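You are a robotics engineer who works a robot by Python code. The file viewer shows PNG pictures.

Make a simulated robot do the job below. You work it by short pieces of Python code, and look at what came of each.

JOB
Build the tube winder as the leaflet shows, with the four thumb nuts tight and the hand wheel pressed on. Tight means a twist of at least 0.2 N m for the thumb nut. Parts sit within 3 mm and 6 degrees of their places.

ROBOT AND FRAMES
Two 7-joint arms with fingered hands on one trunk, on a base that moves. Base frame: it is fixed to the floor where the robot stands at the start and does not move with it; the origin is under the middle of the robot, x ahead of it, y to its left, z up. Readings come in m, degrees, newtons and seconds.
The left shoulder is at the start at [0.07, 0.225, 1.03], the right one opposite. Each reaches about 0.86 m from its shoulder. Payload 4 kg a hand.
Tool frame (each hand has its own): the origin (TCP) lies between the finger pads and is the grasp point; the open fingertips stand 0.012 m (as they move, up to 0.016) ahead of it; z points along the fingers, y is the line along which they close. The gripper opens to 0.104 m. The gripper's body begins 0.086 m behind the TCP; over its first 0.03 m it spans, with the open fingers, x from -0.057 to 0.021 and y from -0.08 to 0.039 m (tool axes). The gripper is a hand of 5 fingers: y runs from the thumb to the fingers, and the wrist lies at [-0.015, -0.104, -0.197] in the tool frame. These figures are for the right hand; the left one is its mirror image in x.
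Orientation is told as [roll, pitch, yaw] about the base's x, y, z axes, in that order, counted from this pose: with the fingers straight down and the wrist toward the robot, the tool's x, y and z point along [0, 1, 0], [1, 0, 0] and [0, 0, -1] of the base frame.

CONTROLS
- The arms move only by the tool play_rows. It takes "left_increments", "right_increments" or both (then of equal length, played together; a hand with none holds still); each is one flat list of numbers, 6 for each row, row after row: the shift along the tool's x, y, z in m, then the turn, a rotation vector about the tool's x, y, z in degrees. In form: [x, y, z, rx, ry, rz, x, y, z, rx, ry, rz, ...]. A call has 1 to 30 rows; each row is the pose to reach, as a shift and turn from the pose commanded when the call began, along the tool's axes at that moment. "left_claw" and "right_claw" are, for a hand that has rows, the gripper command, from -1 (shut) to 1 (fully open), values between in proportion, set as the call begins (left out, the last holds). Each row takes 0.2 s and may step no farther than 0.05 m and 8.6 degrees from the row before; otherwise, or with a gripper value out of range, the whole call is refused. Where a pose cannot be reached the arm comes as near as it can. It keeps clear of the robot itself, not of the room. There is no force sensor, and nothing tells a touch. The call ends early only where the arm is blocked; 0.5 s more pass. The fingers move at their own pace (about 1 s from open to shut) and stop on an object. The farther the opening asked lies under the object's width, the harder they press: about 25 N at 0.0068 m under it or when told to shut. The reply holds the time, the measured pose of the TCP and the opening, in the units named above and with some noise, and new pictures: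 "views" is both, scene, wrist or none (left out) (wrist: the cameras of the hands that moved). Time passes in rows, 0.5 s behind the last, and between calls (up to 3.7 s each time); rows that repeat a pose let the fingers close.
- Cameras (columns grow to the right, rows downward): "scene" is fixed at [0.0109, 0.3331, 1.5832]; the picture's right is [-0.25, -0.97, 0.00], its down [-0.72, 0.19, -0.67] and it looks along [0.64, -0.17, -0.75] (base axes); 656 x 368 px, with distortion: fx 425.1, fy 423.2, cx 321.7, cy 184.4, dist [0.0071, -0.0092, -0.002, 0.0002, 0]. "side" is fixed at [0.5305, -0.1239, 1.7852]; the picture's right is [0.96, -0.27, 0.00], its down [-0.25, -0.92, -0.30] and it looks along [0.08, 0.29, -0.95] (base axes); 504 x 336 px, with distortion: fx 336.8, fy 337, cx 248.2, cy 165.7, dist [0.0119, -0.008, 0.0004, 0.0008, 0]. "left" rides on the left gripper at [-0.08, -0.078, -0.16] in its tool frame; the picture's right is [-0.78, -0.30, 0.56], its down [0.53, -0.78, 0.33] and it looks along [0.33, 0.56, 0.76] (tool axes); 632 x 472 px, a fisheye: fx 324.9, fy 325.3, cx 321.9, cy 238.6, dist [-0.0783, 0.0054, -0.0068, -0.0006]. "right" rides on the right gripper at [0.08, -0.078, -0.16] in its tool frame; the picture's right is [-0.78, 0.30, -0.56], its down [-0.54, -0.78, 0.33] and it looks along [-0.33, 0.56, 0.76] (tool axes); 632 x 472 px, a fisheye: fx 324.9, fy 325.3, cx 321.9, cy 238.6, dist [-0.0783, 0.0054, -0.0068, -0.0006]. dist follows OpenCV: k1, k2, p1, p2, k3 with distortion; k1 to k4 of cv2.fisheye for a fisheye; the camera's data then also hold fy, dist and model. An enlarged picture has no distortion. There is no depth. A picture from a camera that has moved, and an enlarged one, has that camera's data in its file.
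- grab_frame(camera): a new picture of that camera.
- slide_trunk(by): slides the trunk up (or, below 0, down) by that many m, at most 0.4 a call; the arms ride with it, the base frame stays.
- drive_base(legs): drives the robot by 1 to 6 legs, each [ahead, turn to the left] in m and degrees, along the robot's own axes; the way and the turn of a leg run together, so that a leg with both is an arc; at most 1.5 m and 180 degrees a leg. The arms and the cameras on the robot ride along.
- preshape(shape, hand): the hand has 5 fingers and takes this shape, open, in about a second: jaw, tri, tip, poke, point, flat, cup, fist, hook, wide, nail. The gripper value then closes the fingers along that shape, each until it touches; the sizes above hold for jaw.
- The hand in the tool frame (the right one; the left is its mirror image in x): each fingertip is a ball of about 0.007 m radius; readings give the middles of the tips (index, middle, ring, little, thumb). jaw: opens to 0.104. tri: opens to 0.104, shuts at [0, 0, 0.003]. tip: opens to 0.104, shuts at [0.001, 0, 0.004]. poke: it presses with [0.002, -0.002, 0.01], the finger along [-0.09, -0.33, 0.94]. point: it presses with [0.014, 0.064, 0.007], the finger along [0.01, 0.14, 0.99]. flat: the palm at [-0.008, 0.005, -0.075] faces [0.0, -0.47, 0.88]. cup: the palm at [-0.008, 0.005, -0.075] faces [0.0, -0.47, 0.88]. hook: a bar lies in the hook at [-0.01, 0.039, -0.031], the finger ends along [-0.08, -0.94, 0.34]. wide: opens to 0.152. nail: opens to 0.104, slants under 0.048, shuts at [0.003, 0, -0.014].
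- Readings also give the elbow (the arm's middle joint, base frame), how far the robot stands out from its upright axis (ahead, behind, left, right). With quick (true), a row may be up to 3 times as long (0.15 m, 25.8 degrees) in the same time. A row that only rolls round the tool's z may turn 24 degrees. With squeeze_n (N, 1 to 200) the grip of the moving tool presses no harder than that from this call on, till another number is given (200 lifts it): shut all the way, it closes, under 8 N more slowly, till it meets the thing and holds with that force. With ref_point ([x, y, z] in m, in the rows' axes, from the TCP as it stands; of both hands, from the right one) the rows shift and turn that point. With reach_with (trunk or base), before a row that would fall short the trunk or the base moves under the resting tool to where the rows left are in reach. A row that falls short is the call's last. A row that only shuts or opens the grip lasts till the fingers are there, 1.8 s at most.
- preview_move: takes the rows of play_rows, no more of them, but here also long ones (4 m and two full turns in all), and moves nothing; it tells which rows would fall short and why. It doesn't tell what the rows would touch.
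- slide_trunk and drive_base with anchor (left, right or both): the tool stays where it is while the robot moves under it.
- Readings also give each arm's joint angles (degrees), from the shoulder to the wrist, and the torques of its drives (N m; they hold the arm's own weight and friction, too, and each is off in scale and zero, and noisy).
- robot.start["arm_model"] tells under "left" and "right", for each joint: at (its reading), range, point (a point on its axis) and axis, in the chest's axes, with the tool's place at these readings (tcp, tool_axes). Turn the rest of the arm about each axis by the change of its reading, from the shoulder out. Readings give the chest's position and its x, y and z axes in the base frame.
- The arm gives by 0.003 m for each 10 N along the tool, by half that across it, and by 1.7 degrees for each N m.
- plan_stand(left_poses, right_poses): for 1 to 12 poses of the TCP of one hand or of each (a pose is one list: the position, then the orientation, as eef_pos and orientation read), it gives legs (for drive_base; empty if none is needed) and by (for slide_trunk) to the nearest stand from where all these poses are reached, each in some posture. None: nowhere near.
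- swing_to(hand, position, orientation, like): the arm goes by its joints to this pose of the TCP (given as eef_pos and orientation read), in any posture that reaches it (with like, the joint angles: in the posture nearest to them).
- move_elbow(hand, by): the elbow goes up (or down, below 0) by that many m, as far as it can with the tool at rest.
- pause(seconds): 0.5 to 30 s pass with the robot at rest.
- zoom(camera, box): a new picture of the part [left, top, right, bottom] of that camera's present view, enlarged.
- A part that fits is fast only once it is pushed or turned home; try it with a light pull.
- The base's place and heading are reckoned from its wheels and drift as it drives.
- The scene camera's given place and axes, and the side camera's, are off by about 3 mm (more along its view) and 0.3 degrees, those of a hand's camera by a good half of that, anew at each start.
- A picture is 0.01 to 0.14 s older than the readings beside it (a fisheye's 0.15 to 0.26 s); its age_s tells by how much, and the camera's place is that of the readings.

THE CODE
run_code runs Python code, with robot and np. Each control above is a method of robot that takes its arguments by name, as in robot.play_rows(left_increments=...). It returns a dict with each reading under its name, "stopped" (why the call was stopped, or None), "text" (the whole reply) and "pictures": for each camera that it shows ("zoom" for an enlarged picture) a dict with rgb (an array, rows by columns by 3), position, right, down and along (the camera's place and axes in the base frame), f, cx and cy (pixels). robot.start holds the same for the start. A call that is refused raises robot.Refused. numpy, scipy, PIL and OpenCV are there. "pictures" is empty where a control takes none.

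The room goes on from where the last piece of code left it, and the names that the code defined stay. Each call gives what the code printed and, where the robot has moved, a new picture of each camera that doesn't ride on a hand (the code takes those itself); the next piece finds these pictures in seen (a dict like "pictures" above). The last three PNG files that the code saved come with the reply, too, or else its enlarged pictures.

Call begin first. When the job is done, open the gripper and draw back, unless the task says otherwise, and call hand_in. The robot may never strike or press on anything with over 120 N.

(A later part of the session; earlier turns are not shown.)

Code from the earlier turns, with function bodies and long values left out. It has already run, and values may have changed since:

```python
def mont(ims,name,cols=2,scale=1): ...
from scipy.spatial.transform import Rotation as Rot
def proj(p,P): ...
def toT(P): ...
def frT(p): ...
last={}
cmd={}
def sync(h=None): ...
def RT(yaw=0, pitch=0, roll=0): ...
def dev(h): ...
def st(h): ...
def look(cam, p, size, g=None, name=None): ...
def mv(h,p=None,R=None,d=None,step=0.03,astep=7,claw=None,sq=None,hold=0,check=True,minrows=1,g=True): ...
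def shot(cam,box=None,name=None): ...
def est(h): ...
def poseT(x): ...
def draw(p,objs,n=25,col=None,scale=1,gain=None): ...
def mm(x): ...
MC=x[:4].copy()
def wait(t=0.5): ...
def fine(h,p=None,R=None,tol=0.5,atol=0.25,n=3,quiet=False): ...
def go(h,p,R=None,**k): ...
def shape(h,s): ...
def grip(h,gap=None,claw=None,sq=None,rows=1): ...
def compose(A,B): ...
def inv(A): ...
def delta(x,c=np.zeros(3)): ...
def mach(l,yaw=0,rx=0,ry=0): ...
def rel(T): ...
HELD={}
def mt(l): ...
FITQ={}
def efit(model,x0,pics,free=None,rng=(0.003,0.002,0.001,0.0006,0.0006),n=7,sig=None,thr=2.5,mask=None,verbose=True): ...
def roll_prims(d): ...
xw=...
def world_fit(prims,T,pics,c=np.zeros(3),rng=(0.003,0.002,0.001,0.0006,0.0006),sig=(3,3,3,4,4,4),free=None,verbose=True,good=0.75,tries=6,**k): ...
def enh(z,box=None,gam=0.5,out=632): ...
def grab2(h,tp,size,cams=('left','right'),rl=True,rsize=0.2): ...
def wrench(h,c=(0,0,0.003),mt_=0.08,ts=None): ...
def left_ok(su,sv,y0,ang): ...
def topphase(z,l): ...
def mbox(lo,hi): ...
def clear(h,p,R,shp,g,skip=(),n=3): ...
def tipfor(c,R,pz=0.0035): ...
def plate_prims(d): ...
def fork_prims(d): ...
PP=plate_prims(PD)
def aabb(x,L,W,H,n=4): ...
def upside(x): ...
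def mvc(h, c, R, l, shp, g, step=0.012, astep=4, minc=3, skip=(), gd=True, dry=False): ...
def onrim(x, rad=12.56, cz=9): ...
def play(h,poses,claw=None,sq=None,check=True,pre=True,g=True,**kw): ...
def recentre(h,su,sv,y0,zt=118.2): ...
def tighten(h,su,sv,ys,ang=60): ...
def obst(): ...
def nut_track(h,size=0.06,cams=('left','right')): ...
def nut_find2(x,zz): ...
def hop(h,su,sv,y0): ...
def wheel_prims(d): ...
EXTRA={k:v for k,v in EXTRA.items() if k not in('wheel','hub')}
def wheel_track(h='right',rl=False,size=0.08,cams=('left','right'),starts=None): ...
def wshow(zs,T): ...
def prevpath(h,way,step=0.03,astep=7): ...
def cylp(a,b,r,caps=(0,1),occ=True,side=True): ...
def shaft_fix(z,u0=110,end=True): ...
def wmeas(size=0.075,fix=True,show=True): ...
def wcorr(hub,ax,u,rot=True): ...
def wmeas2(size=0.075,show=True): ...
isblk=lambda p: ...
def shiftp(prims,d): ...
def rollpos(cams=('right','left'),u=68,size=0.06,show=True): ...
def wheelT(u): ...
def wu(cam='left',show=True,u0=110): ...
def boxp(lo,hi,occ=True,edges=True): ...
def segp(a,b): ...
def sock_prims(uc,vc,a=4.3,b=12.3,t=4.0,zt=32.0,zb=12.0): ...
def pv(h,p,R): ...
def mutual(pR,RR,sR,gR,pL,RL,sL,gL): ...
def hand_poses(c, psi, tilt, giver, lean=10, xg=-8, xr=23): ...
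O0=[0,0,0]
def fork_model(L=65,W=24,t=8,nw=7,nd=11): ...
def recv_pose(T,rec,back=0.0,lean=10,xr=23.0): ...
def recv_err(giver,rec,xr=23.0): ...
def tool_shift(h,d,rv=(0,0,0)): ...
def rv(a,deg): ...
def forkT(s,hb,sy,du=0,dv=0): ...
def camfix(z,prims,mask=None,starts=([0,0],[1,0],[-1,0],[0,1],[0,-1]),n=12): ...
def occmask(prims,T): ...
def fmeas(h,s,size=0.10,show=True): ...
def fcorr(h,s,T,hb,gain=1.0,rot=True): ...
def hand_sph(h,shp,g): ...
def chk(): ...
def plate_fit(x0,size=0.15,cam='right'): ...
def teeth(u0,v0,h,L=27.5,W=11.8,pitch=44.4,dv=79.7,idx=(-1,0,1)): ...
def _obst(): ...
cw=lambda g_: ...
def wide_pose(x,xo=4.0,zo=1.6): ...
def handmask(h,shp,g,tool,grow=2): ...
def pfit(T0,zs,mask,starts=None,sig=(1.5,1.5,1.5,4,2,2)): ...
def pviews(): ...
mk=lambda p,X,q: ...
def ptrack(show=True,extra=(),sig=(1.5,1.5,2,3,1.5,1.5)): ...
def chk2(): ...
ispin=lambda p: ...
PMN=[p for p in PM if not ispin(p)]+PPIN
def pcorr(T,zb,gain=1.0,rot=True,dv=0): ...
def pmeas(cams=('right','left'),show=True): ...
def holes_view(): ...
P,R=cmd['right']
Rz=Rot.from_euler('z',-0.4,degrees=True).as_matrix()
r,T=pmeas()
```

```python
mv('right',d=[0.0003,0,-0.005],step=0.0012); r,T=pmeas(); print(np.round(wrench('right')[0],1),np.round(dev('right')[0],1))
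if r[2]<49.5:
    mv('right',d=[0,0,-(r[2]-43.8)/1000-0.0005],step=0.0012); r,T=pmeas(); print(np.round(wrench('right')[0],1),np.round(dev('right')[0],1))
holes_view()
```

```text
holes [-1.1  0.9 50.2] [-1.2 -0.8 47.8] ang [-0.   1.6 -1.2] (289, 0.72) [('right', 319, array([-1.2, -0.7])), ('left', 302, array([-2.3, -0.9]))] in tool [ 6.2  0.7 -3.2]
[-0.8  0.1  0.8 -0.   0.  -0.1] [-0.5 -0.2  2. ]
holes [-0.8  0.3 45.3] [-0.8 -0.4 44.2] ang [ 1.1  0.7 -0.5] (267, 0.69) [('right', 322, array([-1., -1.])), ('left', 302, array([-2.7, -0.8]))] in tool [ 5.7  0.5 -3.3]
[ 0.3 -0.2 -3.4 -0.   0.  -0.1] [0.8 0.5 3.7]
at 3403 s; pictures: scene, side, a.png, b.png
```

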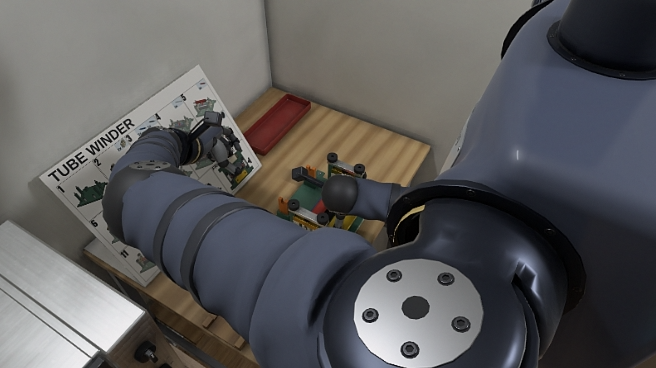

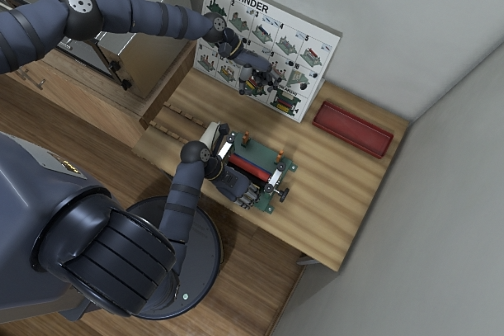

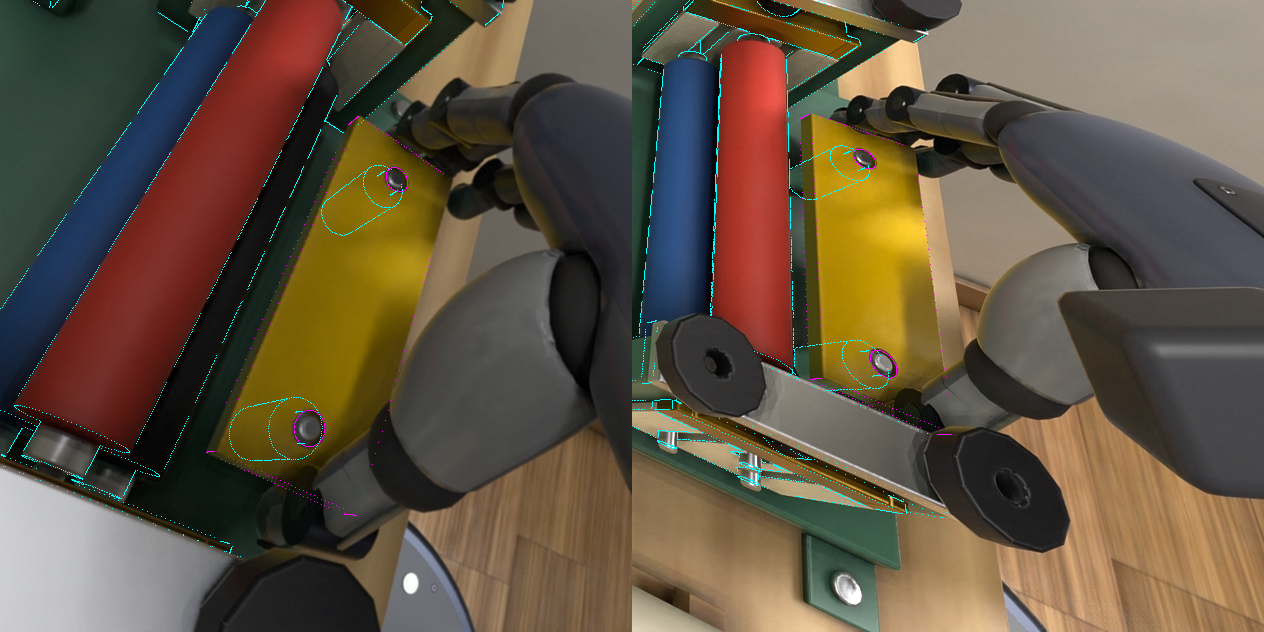

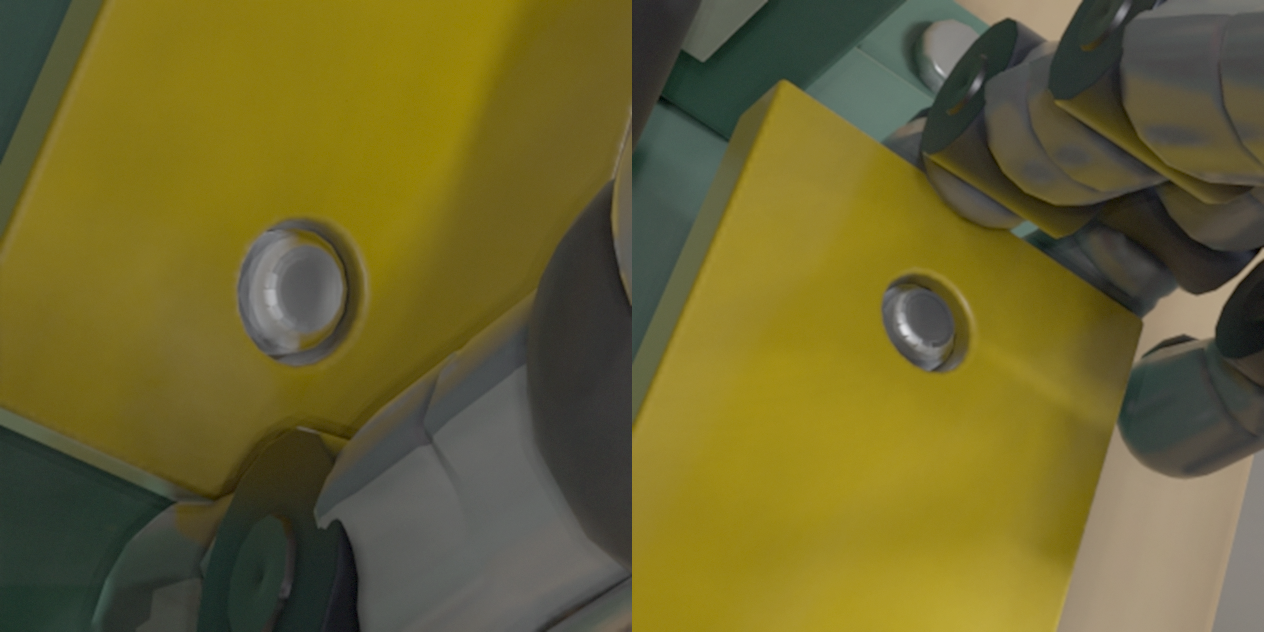

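```python
mv('right',d=[0,0,0.0012],step=0.001); grip('right',claw=cw(0.121),rows=4); wait()
TP=mach([0,-53.9,43.8])
mv('right',d=[0,-0.003,0.018],step=0.005); wait(); HELD['right']=compose(inv(est('right')),TP); r,T=pmeas(); holes_view()
mv('right',d=[0,-0.004,0.07],step=0.015); print(st('right'))
```

```text
gap 0.1212 [[0.006, 0.0673, -0.0016], [-0.0114, 0.0673, -0.001], [-0.0285, 0.0679, -0.0042], [-0.0429, 0.063, -0.0221], [-0.0004, -0.0678, -0.003]]
holes [-1.1  0.3 45.2] [-1.1 -0.3 44.3] ang [ 1.2  0.6 -0.4] (267, 0.63) [('right', 346, array([-1.1, -1.1])), ('left', 332, array([-2.1, -0.9]))] in tool [ 7.8  0.6 14.5]
r T=[0.3072 0.4788 0.8917] o=[  3.3   0.9 -90.1] dev=[-0.9  0.4  0.8] [-0.2 -0.   0.2] gap=0.1213 q=[-12.6, -0.6, -21.9, 119.4, -44.0, -112.5, 95.8] elb=[0.3  0.17 1.01]
at 3409 s; pictures: scene, side, a.png, b.png
```

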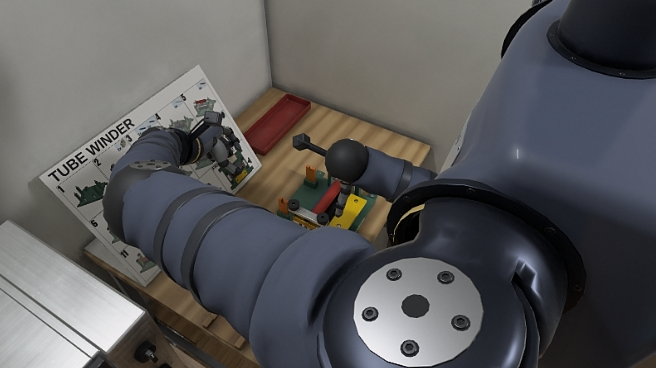

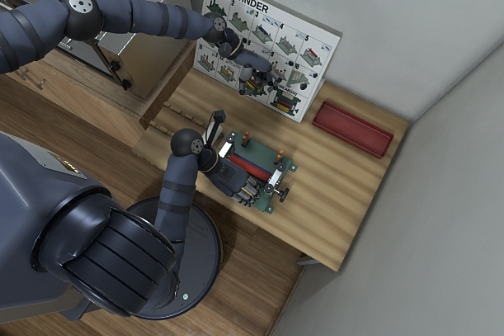

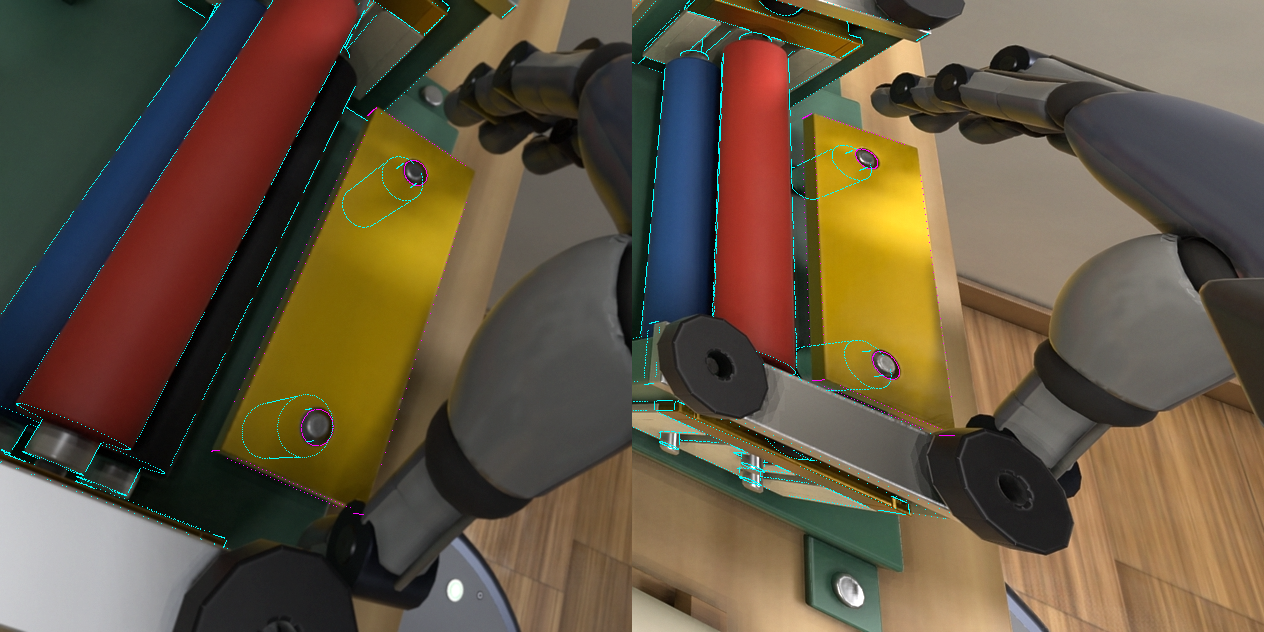

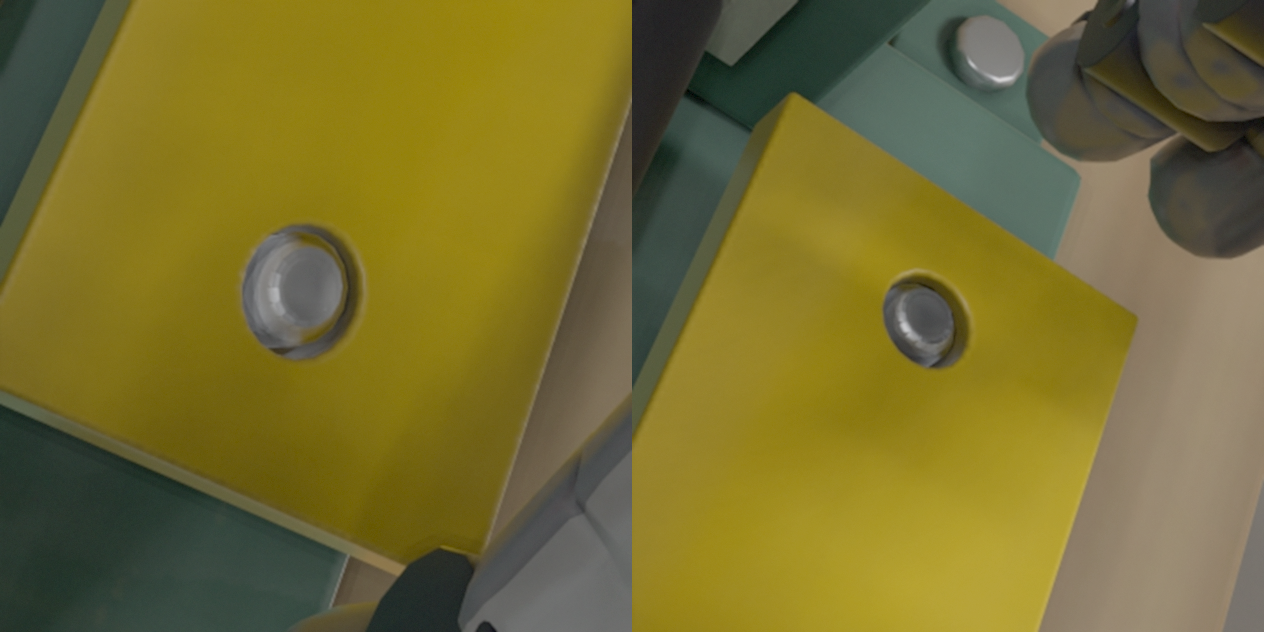

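```python
EXTRA['yplate']=mbox([-56,-75,43],[56,-33,52]); print(xw)
mvc('right',[0.34,0.50,0.95],RT(-50),O0,'wide',121,step=0.03,astep=7)
mvc('right',[0.36,0.54,0.96],RT(0),O0,'wide',121,step=0.03,astep=7)
shape('right','tri'); grip('right',gap=0.060,rows=3); wait(); print(last['right_fingertips'])
for pt in(0,10,20):
    R=RT(90,pt,0); p=np.array([0.143,0.570,0.7943])-toT(R@[0,0,0.002]); print(pt,clear('right',p,R,'tri',58,skip=('roll','roll_shaft')),pv('right',p,R))
    R=RT(0,pt,0); p=mt([0,82.5,70])-toT(R@[0,0,0.002]); print(pt,clear('right',p,R,'tri',58),pv('right',p,R))
```

```text
[142.9599 569.6024 794.3379  90.2374  22.7425  51.2781   2.0284  69.5208]
tri 0.0964 [[0.0093, 0.0583, 0.0031], [-0.0092, 0.058, 0.0036], [-0.0247, -0.007, -0.0495], [-0.0371, -0.0089, -0.0568], [0.0002, -0.0602, 0.0011]] []
gap 0.0593 [[0.0091, 0.0368, 0.0036], [-0.0094, 0.0367, 0.0043], [-0.0248, -0.0074, -0.0561], [-0.0369, -0.009, -0.0621], [0.0008, -0.038, 0.0033]]
[[0.0091, 0.0368, 0.0036], [-0.0094, 0.0367, 0.0043], [-0.0248, -0.0074, -0.0561], [-0.0369, -0.009, -0.0621], [0.0008, -0.038, 0.0033]]
0 [(-1, 'nut-84,36', (0, -50, -85)), (1, 'sideL', (0, -53, -66)), (20, 'rollers', (0, -56, -48))] every row is in reach
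0 [(-2, 'rollers', (0, -48, -15)), (24, 'forkR', (-42, 9, -37)), (39, 'nut84,36', (-42, 2, -53))] every row is in reach
10 [(12, 'sideL', (0, -56, -48)), (13, 'nut-84,36', (0, -53, -66)), (18, 'rail1', (8, 36, 3))] every row is in reach
10 [(6, 'rollers', (0, -42, -6)), (22, 'forkR', (-42, 9, -37)), (44, 'mplate', (8, 36, 3))] every row is in reach
20 [(16, 'rail1', (8, 36, 3)), (19, 'rail2', (-9, 36, 3)), (21, 'table', (8, 48, -11))] every row is in reach
20 [(11, 'rollers', (0, -42, -6)), (21, 'forkR', (-42, 9, -37)), (38, 'mplate', (8, 36, 3))] every row is in reach
at 3416 s; pictures: scene, side
```

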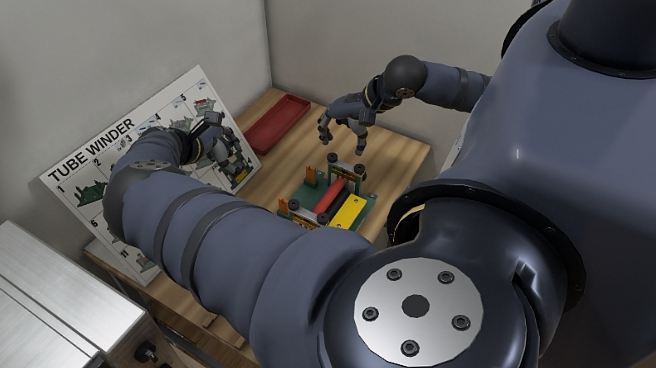

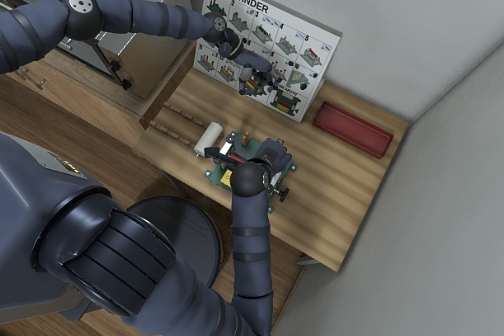

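```python
pl=np.array([0.14,0.73,0.97]); Rl=RT(-50,0,-35); Rp=RT(90,12,0); Rq=RT(0,12,0)
for p_,R_ in(([0.143,0.57,0.80],Rp),([0.143,0.57,0.90],Rp),([0.22,0.60,0.92],RT(45,12,0)),([0.309,0.627,0.90],Rq),([0.309,0.627,0.83],Rq)): print(mutual(p_,R_,'tri',58,pl,Rl,'nail',42))
print(prevpath('left',[(pl,Rl)]),clear('left',pl,Rl,'nail',42))
mvc('left',pl,Rl,O0,'nail',42,step=0.04,astep=8)
print(prevpath('right',[((0.25,0.55,0.95),RT(50,12,0)),((0.143,0.57,0.90),Rp),((0.143,0.57,0.796),Rp)]))
mvc('right',[0.25,0.55,0.95],RT(50,12,0),O0,'tri',60,step=0.03,astep=7)
mvc('right',[0.14,0.57,0.90],Rp,O0,'tri',60,step=0.03,astep=7)
mvc('right',[0.14,0.57,0.855],Rp,O0,'tri',60,step=0.02,astep=7); fine('right')
zs,tool=grab2('right',[0.143,0.57,0.794],0.17,rl=False)
hm=handmask('right','tri',60,tool)
x=efit(lambda x,p:(roll_prims(x[4:]),poseT(mm(x[:4]))),[143,569.6,794.3,90.2,22.5,51.2,3,69.5],zs,sig=[2,2,1.5,2,.5,1,.3,1],n=10,mask=hm,thr=1.2); XR=x[:4]; RD=x[4:]; PR=roll_prims(RD)
mont([draw(z,[(PR,poseT(mm(XR)))]) for z in zs],'a.png')
```

```text
(103, (-40, -40, -118), (-2, -28, -15))
(71, (-40, 20, -92), (-2, -44, -22))
(81, (-7, 60, -36), (-2, -28, -15))
(137, (8, 42, -58), (-4, 44, -17))
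(143, (80, -78, -160), (-2, -28, -15))
(4, 'every row is in reach', []) [(94, 'leaflet', (43, 35, -38)), (107, 'oven', (15, -104, -197)), (148, 'bwall', (40, 20, -92))]
(18, 'every row is in reach', [])
fine r [0.14  0.57  0.855] [ 0.1  0.8 -1.1] [-0.1   0.03  0.21]
fit [143.87 572.15 793.73  90.03  23.04  51.97   1.75  69.85] n 269 inl 0.72
at 3429 s; pictures: scene, side, a.png
```

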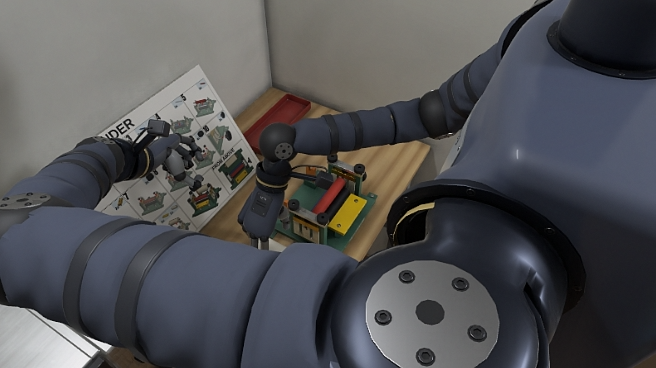

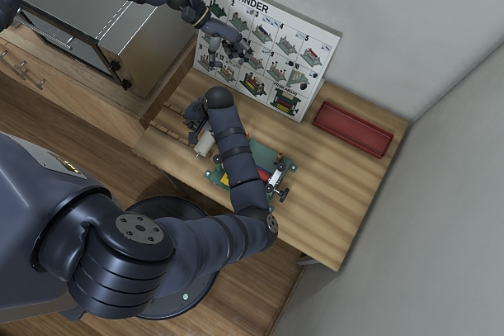

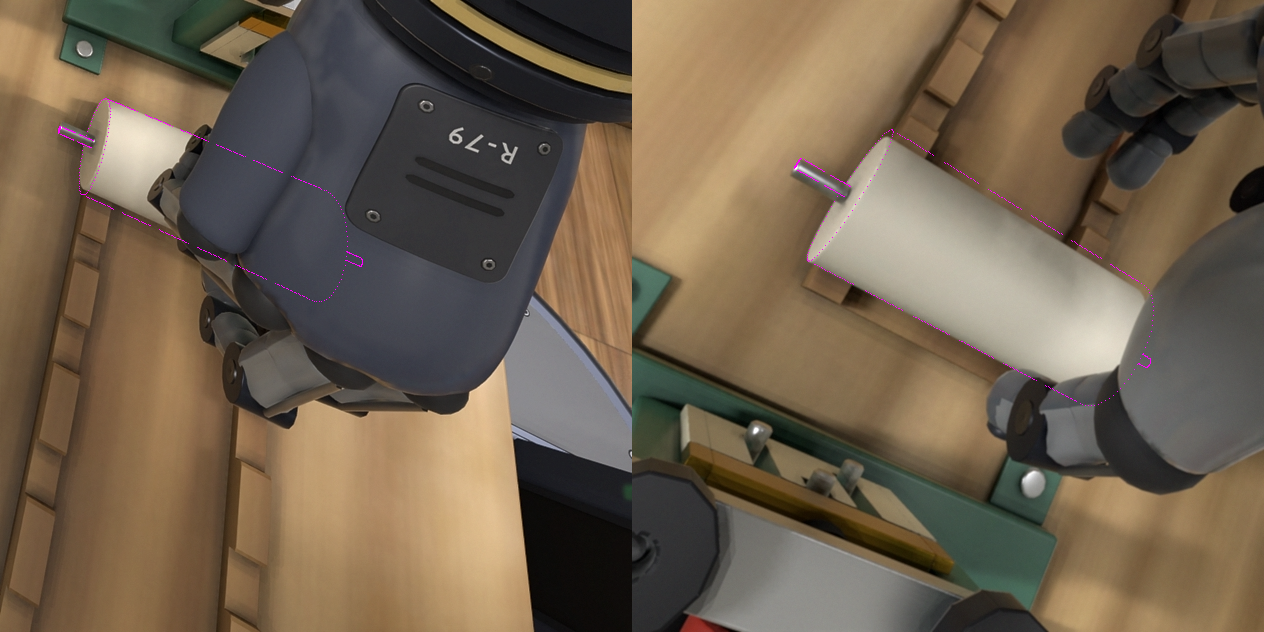

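```python
RD=np.array([22.3,51.8,3.0,69.8]); PR=roll_prims(RD)
XR=efit(lambda x,p:(PR,poseT(mm(x))),[144.3,571.8,793.7,90.0],zs,sig=[2,2,1.0,1],n=10,mask=hm,thr=1.2)
p=XR[:3]/1000-toT(Rp@np.array([0.0002,-0.0005,0.0015]))
mvc('right',p+[-0.006,0,0.03],Rp,O0,'tri',60,step=0.012,skip=('roll','roll_shaft')); fine('right')
mvc('right',p,Rp,O0,'tri',60,step=0.006,skip=('roll','roll_shaft')); fine('right',n=2)
HELD['right']=compose(inv(est('right')),poseT(mm(XR)))
grip('right',claw=-1,sq=14,rows=4); wait(); print(last['right_fingertips'])
mv('right',d=[0,0,0.012],step=0.004)
def rtrack(show=True,size=0.17):
    wait(); P,Rr=compose(cmd['right'],HELD['right']); zs,tool=grab2('right',toT(P),size,rl=False); hm=handmask('right','tri',45,tool); res=[]
    for s in([0]*6,[1.5,0,0,0,0,0],[-1.5,0,0,0,0,0],[0,1,0,0,0,0],[0,-1,0,0,0,0],[0,0,1,0,0,0],[0,0,-1,0,0,0]):
        T1=world_fit(PR,compose(compose(tool,HELD['right']),delta(np.array(s,float))),zs,rng=(0.002,0.001,0.0006,0.0005),sig=(2,1.5,1.5,.01,2,2),tries=1,verbose=False,n=10,thr=1.2,mask=hm); res.append((FITQ['n'],FITQ['f'],T1))
    n_,f_,T=max(res,key=lambda r:r[0]); H=HELD['right']=compose(inv(tool),T); print('in tool',np.round(H[0]*1000,1),np.round(H[1][:,0],3),'T',np.round(toT(T[0])*1000,1),np.round(toT(T[1][:,0]),3),n_,f_,last['right_finger_gap'])
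    if show: mont([draw(z,[(PR,T)]) for z in zs],'a.png')
    return T
T=rtrack(); wait(4); T=rtrack(); print(last['right_fingertips'])
```

```text
fit [145.15 572.29 792.03  89.84] n 313 inl 0.64
fine r [0.1383 0.5725 0.8234] [ 0.2  0.5 -0.3] [-0.09  0.    0.21]
fine r [0.1443 0.5725 0.7934] [-0.7 -0.8  1. ] [ 0.06  0.16 -0.05]
gap 0.0376 [[0.0078, 0.0247, 0.004], [-0.0085, 0.026, 0.0034], [-0.0252, -0.0071, -0.0634], [-0.0363, -0.0068, -0.0679], [0.0001, -0.0278, 0.003]]
[[0.0078, 0.0247, 0.004], [-0.0085, 0.026, 0.0034], [-0.0254, -0.0062, -0.0651], [-0.0376, -0.006, -0.0709], [0.0001, -0.0278, 0.003]]
in tool [-0.1  0.3  4.3] [-1.     0.007 -0.003] T [144.7 573.  801.7] [-0.007  1.     0.003] 183 0.74 0.0375
in tool [-0.2  0.5  4.6] [-1.    -0.005  0.024] T [144.5 573.1 801.4] [ 0.01   1.    -0.021] 173 0.71 0.037
[[0.0078, 0.0259, 0.0037], [-0.0092, 0.0265, 0.0036], [-0.0249, -0.006, -0.0645], [-0.0376, -0.006, -0.0709], [0.0001, -0.0278, 0.003]]
at 3445 s; pictures: scene, side, a.png
```

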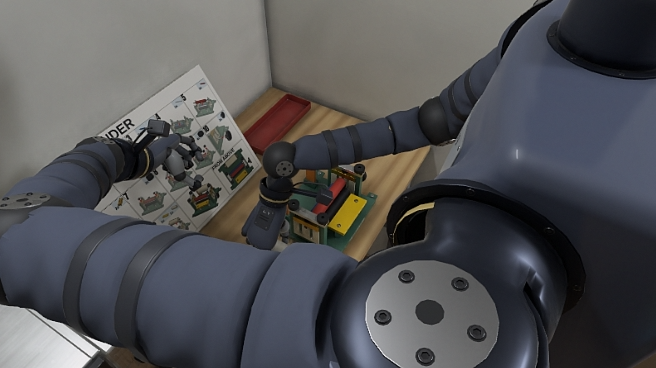

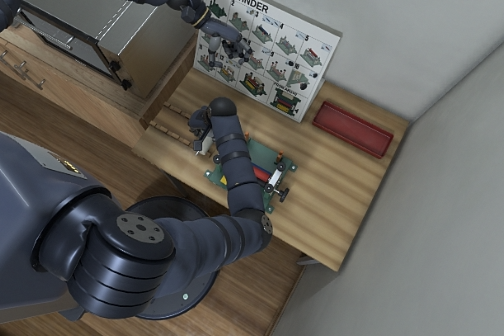

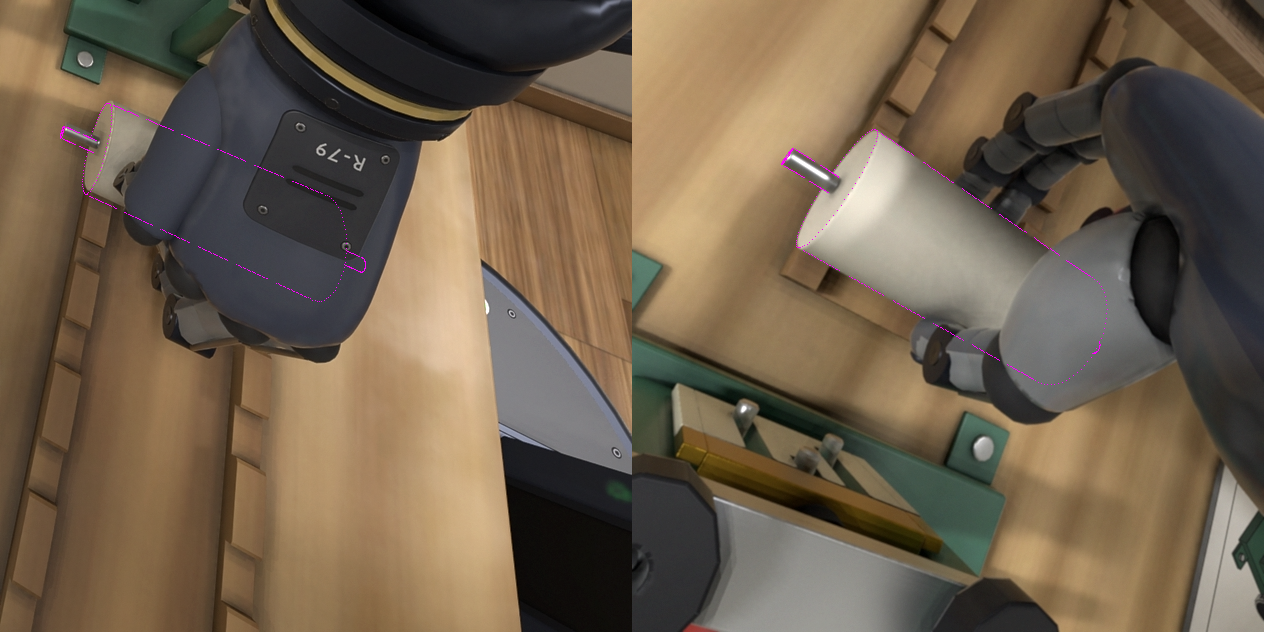

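```python
import inspect
print(st('right')); print(st('left')); print(last['right_fingertips'])
T=rtrack()
z=look('side',[0.23,0.58,0.80],0.42); mont([z['rgb']],'b.png')
```

```text
r T=[0.1448 0.5732 0.8064] o=[-0.1 11.8 89.9] dev=[0.5 0.7 1. ] [ 0.1  0.2 -0.1] gap=0.037 q=[25.3, 20.6, -54.1, 85.4, 51.0, -68.2, -48.9] elb=[0.42 0.36 1.06]
l T=[0.1427 0.7325 0.9692] o=[-34.8   0.1 -49.9] dev=[ 2.7  2.5 -0.8] [0.1 0.2 0.1] gap=0.0425 q=[80.0, 14.2, -116.8, 56.4, -21.6, 36.7, 143.2] elb=[-0.19  0.55  1.27]
[[0.0078, 0.0259, 0.0037], [-0.0092, 0.0265, 0.0036], [-0.0249, -0.006, -0.0645], [-0.0376, -0.006, -0.0709], [0.0001, -0.0278, 0.003]]
in tool [-0.1  0.5  4.6] [-1.    -0.004  0.027] T [144.5 572.9 801.4] [ 0.01   1.    -0.024] 172 0.71 0.037
at 3446 s; pictures: scene, side, a.png, b.png
```

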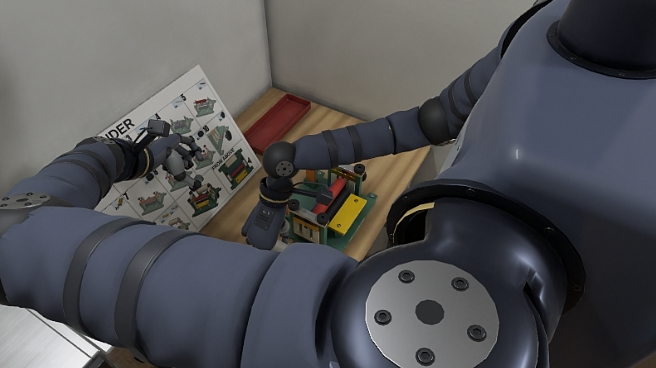

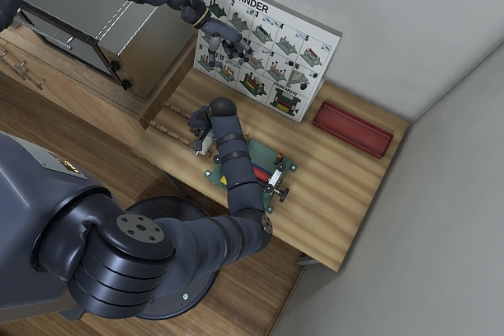

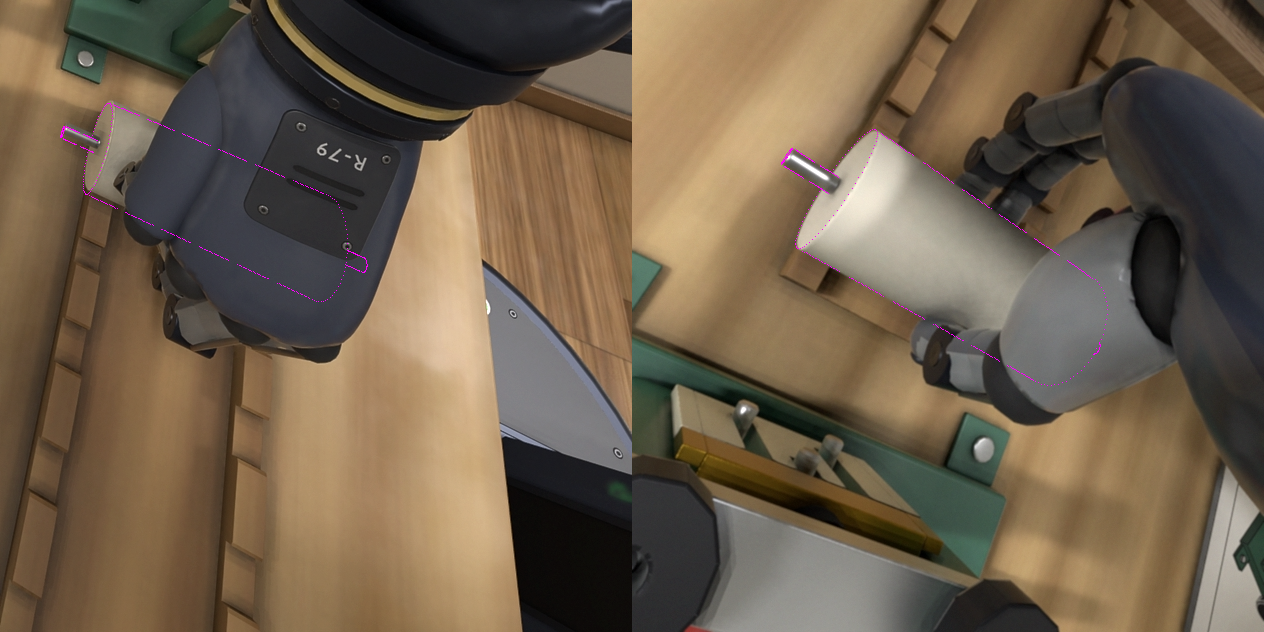

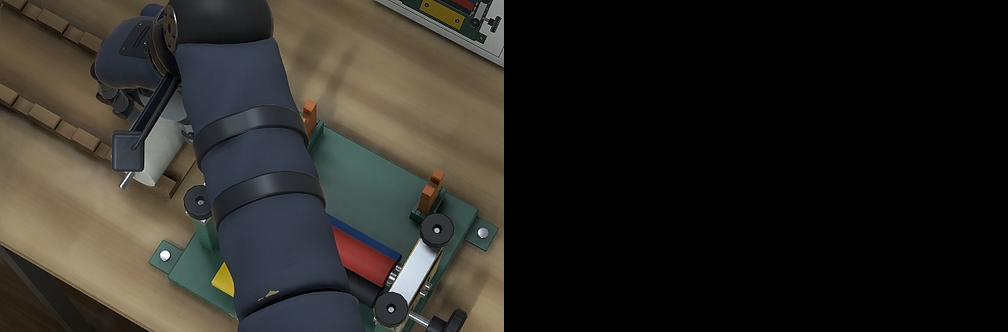

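```python
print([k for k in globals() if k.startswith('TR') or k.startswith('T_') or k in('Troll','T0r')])
for k in ['TR','TRL','TRO']:
    if k in globals():
        try: print(k, np.round(toT(globals()[k][0])*1000,1))
        except Exception as e: print(k,e)
print(np.round(toT(cmd['right'][0])*1000,1))
mv('right',d=[0,0,-0.006],step=0.003)
T=rtrack(show=False)
mv('right',d=[0,0,-0.003],step=0.0015)
T=rtrack()
print(st('right'))
```

```text
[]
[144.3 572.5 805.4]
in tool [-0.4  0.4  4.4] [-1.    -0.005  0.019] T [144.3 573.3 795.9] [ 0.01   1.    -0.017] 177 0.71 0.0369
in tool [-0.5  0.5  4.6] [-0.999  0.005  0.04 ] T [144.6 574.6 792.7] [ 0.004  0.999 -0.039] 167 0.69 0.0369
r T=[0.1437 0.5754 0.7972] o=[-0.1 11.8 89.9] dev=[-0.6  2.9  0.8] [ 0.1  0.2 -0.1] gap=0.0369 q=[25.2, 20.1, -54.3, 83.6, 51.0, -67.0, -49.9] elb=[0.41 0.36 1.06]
at 3450 s; pictures: scene, side, a.png
```

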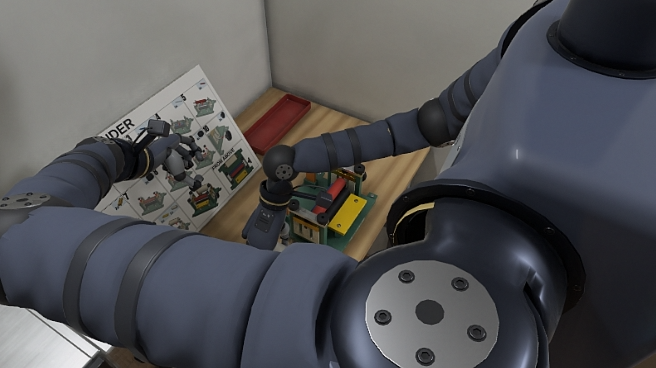

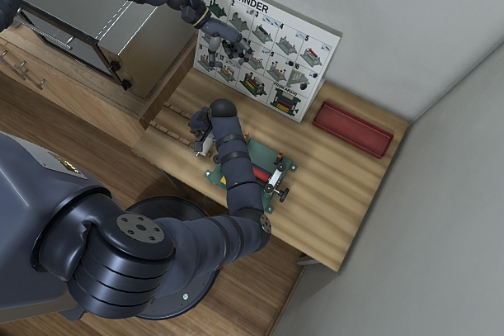

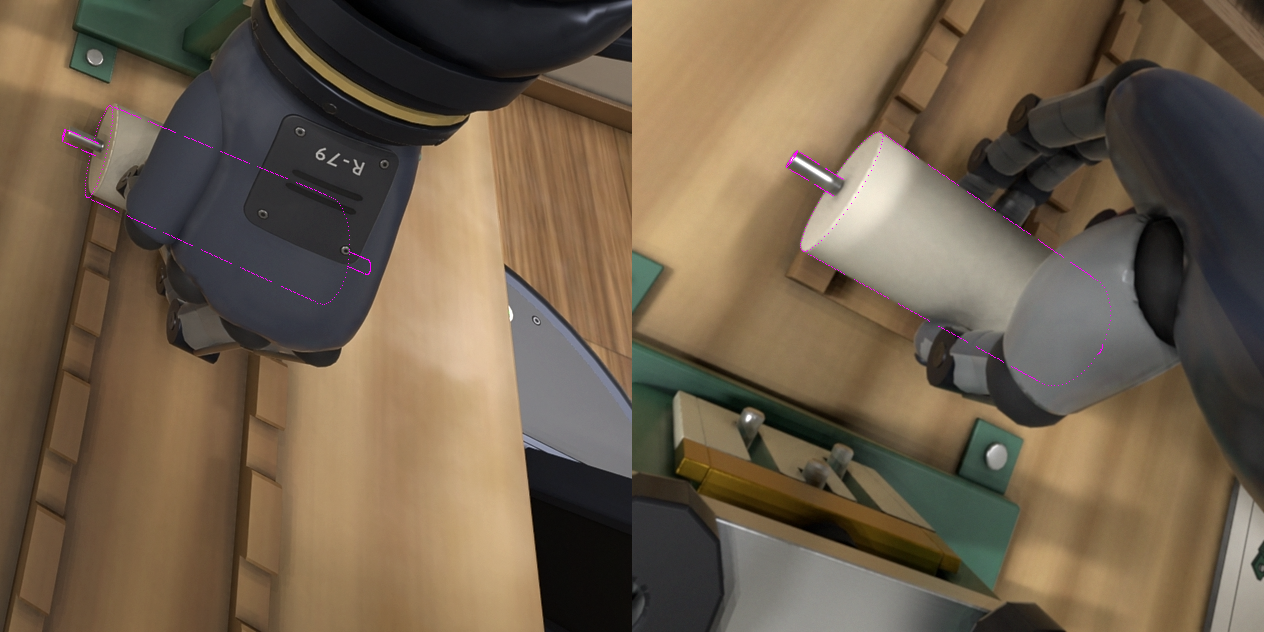

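```python
sync('right')
p0=toT(cmd['right'][0]); 
Trl=T
grip('right',gap=0.044,sq=14,rows=3)
grip('right',gap=0.056,rows=2)
wait()
zs,tool=grab2('right',toT(Trl[0]),0.17,rl=False); hm=handmask('right','tri',56,tool)
T1=world_fit(PR,Trl,zs,rng=(0.003,0.002,0.001,0.0006),sig=(2,2,2,.01,2,2),tries=1,verbose=False,n=10,thr=1.2,mask=hm)
print(np.round(toT(T1[0])*1000,1),np.round(toT(T1[1][:,0]),3),FITQ['n'], np.round(compose(inv(tool),T1)[0]*1000,1))
mont([draw(z,[(PR,T1)]) for z in zs],'a.png'); print(st('right'))
```

```text
gap 0.0436 [[0.009, 0.0275, 0.0043], [-0.0097, 0.0293, 0.0047], [-0.0247, -0.0071, -0.058], [-0.0372, -0.0075, -0.063], [0.0006, -0.0296, 0.0034]]
gap 0.0545 [[0.0085, 0.0349, 0.0041], [-0.0095, 0.0354, 0.0048], [-0.025, -0.0075, -0.0549], [-0.0375, -0.008, -0.0619], [-0.0005, -0.0352, 0.0029]]
[145.7 573.8 791. ] [0.002 1.    0.005] 197 [-0.5  0.3  7.1]
r T=[0.1454 0.5738 0.7986] o=[-0.1 11.8 89.9] dev=[ 1.6 -1.6  1.4] [0. 0. 0.] gap=0.0545 q=[25.2, 20.1, -54.3, 83.7, 51.0, -67.1, -49.8] elb=[0.42 0.36 1.06]
at 3454 s; pictures: scene, side, a.png
```

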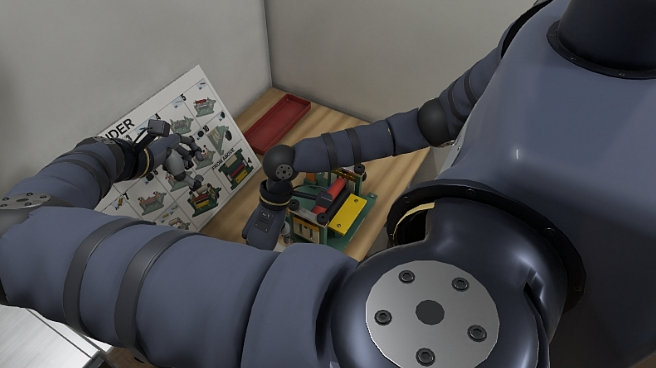

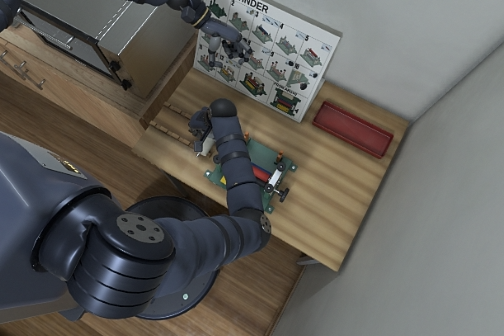

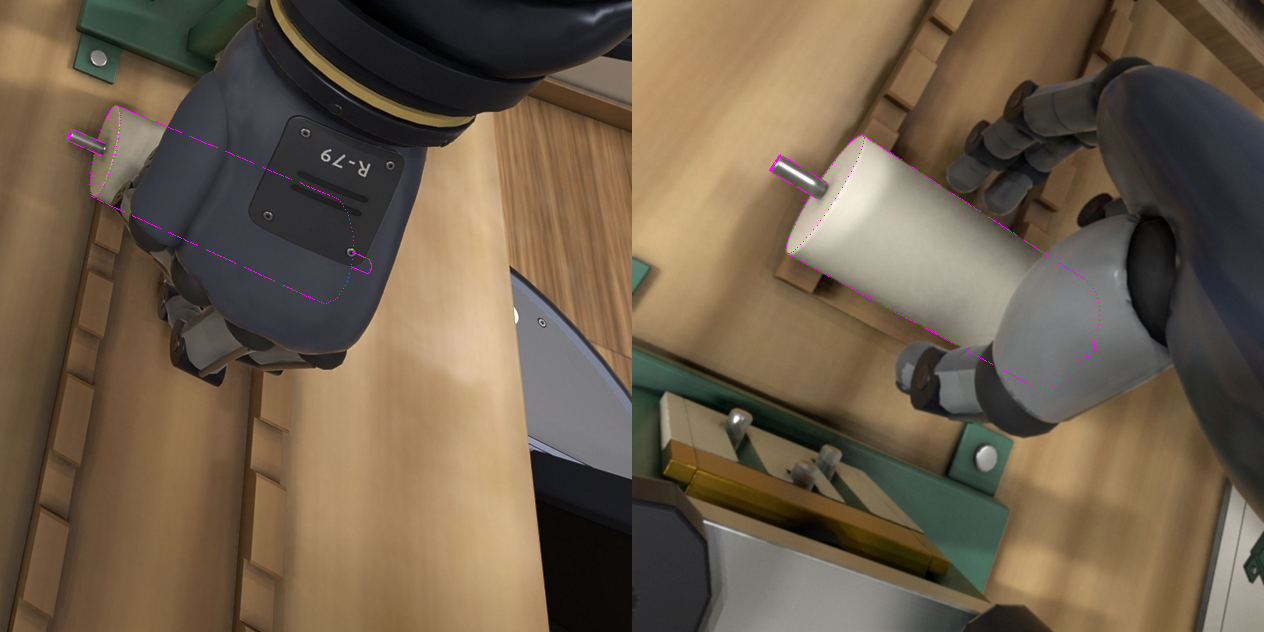

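```python
Rp=RT(90,12,0)
P,Rm=est('right'); tgt=toT(P+Rm@(np.array([-0.5,0.3,8.6])/1000)); print(tgt, clear('right',tgt,Rp,'tri',56,('roll','roll_shaft'),1)[0])
go('right',tgt,Rp,step=0.004)
grip('right',claw=-1,sq=6,rows=4)
grip('right',claw=-1,sq=14,rows=3)
HELD['right']=compose(inv(est('right')),T1)
T=rtrack(show=False)
mv('right',d=[0,0,0.012],step=0.003)
T=rtrack(); print(st('right'),last['right_fingertips'])
```

```text
[0.146  0.5738 0.7896] (12, 'sideL', (0, -55, -48))
fine r [0.146  0.5738 0.7896] [-0.  -0.1 -0.2] [0.08 0.19 0.4 ]
gap 0.039 [[0.009, 0.0254, 0.0042], [-0.0088, 0.0263, 0.0026], [-0.0255, -0.0046, -0.0649], [-0.037, -0.005, -0.0702], [0.0002, -0.0275, 0.0029]]
gap 0.0373 [[0.009, 0.0254, 0.0042], [-0.0092, 0.0253, 0.0033], [-0.0248, -0.0044, -0.0653], [-0.037, -0.005, -0.0702], [0.0003, -0.0268, 0.0028]]
in tool [-0.2  1.5 -1.5] [-1.    -0.01  -0.002] T [144.5 574.  790.5] [0.002 1.    0.004] 170 0.71 0.0373
in tool [-0.2  1.5 -1.4] [-1.    -0.009 -0.001] T [144.7 571.8 802.5] [0.001 1.    0.003] 170 0.74 0.0373
r T=[0.1473 0.5713 0.8016] o=[ 0.  11.9 90.4] dev=[ 1.3 -2.5  0. ] [-0.   0.1  0.4] gap=0.0373 q=[25.2, 20.8, -54.3, 84.8, 51.4, -67.7, -49.9] elb=[0.42 0.36 1.06] [[0.009, 0.0254, 0.0042], [-0.0092, 0.0253, 0.0033], [-0.0256, -0.0054, -0.0664], [-0.0377, -0.0048, -0.0712], [0.0003, -0.0268, 0.0028]]
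at 3465 s; pictures: scene, side, a.png
```

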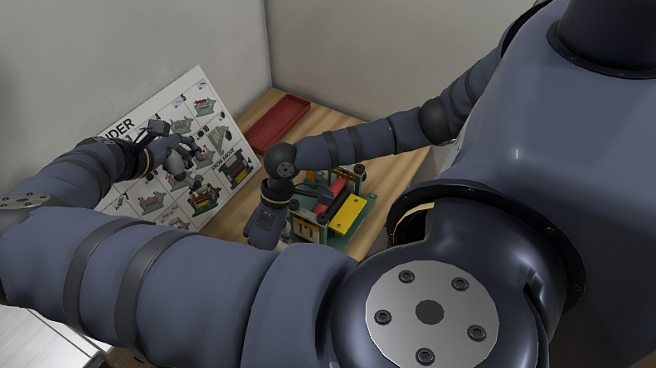

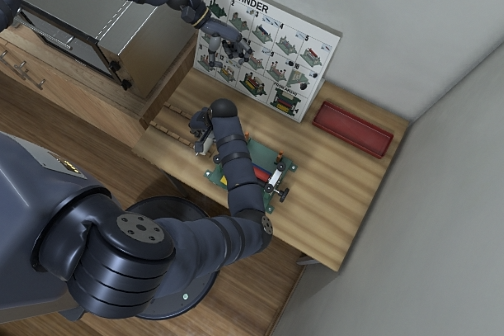

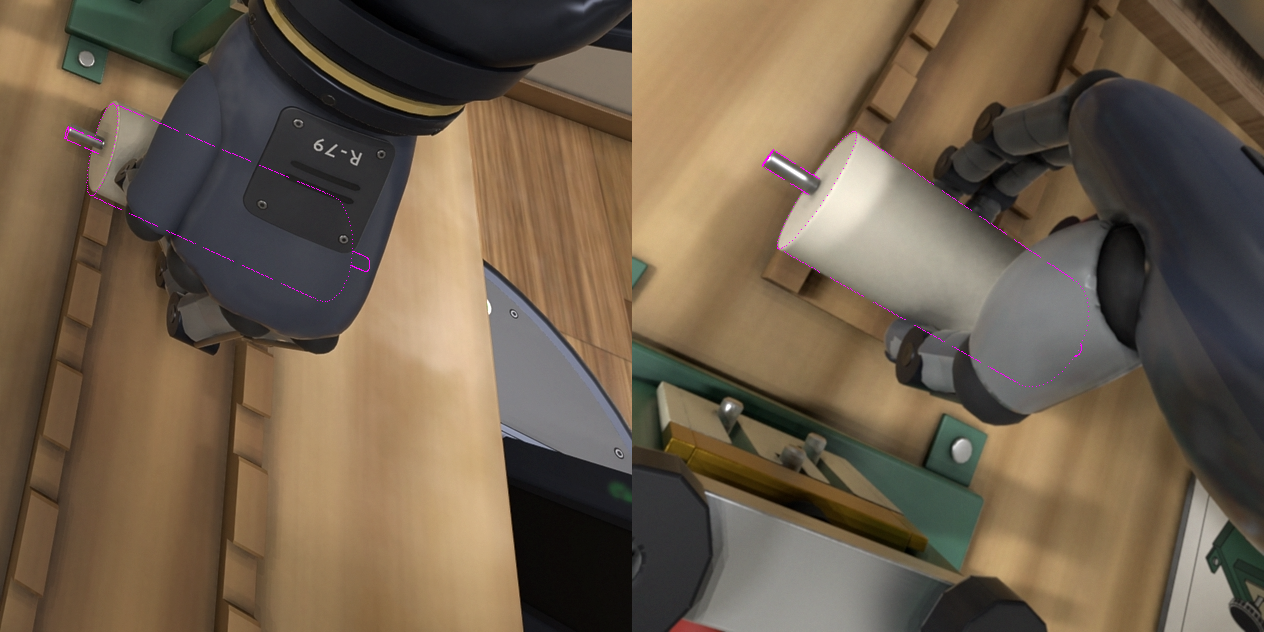

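```python
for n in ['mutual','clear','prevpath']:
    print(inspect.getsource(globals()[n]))
mv('right',p=[0.146,0.574,0.86],step=0.006); print(last['right_finger_gap'])
mv('right',p=[0.146,0.574,0.925],step=0.008); print(last['right_finger_gap'])
T=rtrack(); print(st('right'))
```

```text
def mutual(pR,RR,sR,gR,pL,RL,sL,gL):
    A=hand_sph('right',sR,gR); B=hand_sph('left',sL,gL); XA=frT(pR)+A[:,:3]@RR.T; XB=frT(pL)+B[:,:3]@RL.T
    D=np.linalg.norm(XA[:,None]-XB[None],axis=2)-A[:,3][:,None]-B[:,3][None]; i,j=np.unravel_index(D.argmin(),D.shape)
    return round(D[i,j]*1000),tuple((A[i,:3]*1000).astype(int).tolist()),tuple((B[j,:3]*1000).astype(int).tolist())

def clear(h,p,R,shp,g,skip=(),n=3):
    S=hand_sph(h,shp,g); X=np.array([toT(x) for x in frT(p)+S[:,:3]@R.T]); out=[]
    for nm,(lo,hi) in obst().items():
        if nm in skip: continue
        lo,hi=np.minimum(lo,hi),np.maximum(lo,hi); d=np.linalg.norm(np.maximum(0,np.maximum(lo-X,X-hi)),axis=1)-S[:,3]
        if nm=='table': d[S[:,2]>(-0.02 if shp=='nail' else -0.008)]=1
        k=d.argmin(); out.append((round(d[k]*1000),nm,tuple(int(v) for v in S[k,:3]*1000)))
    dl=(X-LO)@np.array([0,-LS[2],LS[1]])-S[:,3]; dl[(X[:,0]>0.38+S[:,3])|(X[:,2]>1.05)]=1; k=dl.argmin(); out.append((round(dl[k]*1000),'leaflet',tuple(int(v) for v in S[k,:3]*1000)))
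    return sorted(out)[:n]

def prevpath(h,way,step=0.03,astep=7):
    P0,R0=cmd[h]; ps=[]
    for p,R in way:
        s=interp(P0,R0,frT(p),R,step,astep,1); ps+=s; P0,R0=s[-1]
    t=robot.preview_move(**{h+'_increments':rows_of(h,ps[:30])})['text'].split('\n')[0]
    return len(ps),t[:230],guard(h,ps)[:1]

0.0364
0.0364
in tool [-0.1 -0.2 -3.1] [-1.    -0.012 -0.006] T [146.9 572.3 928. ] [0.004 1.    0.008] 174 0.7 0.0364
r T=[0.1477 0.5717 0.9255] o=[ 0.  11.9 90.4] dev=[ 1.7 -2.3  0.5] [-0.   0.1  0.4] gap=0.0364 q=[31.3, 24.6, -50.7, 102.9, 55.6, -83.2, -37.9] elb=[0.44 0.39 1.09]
at 3470 s; pictures: scene, side, a.png
```

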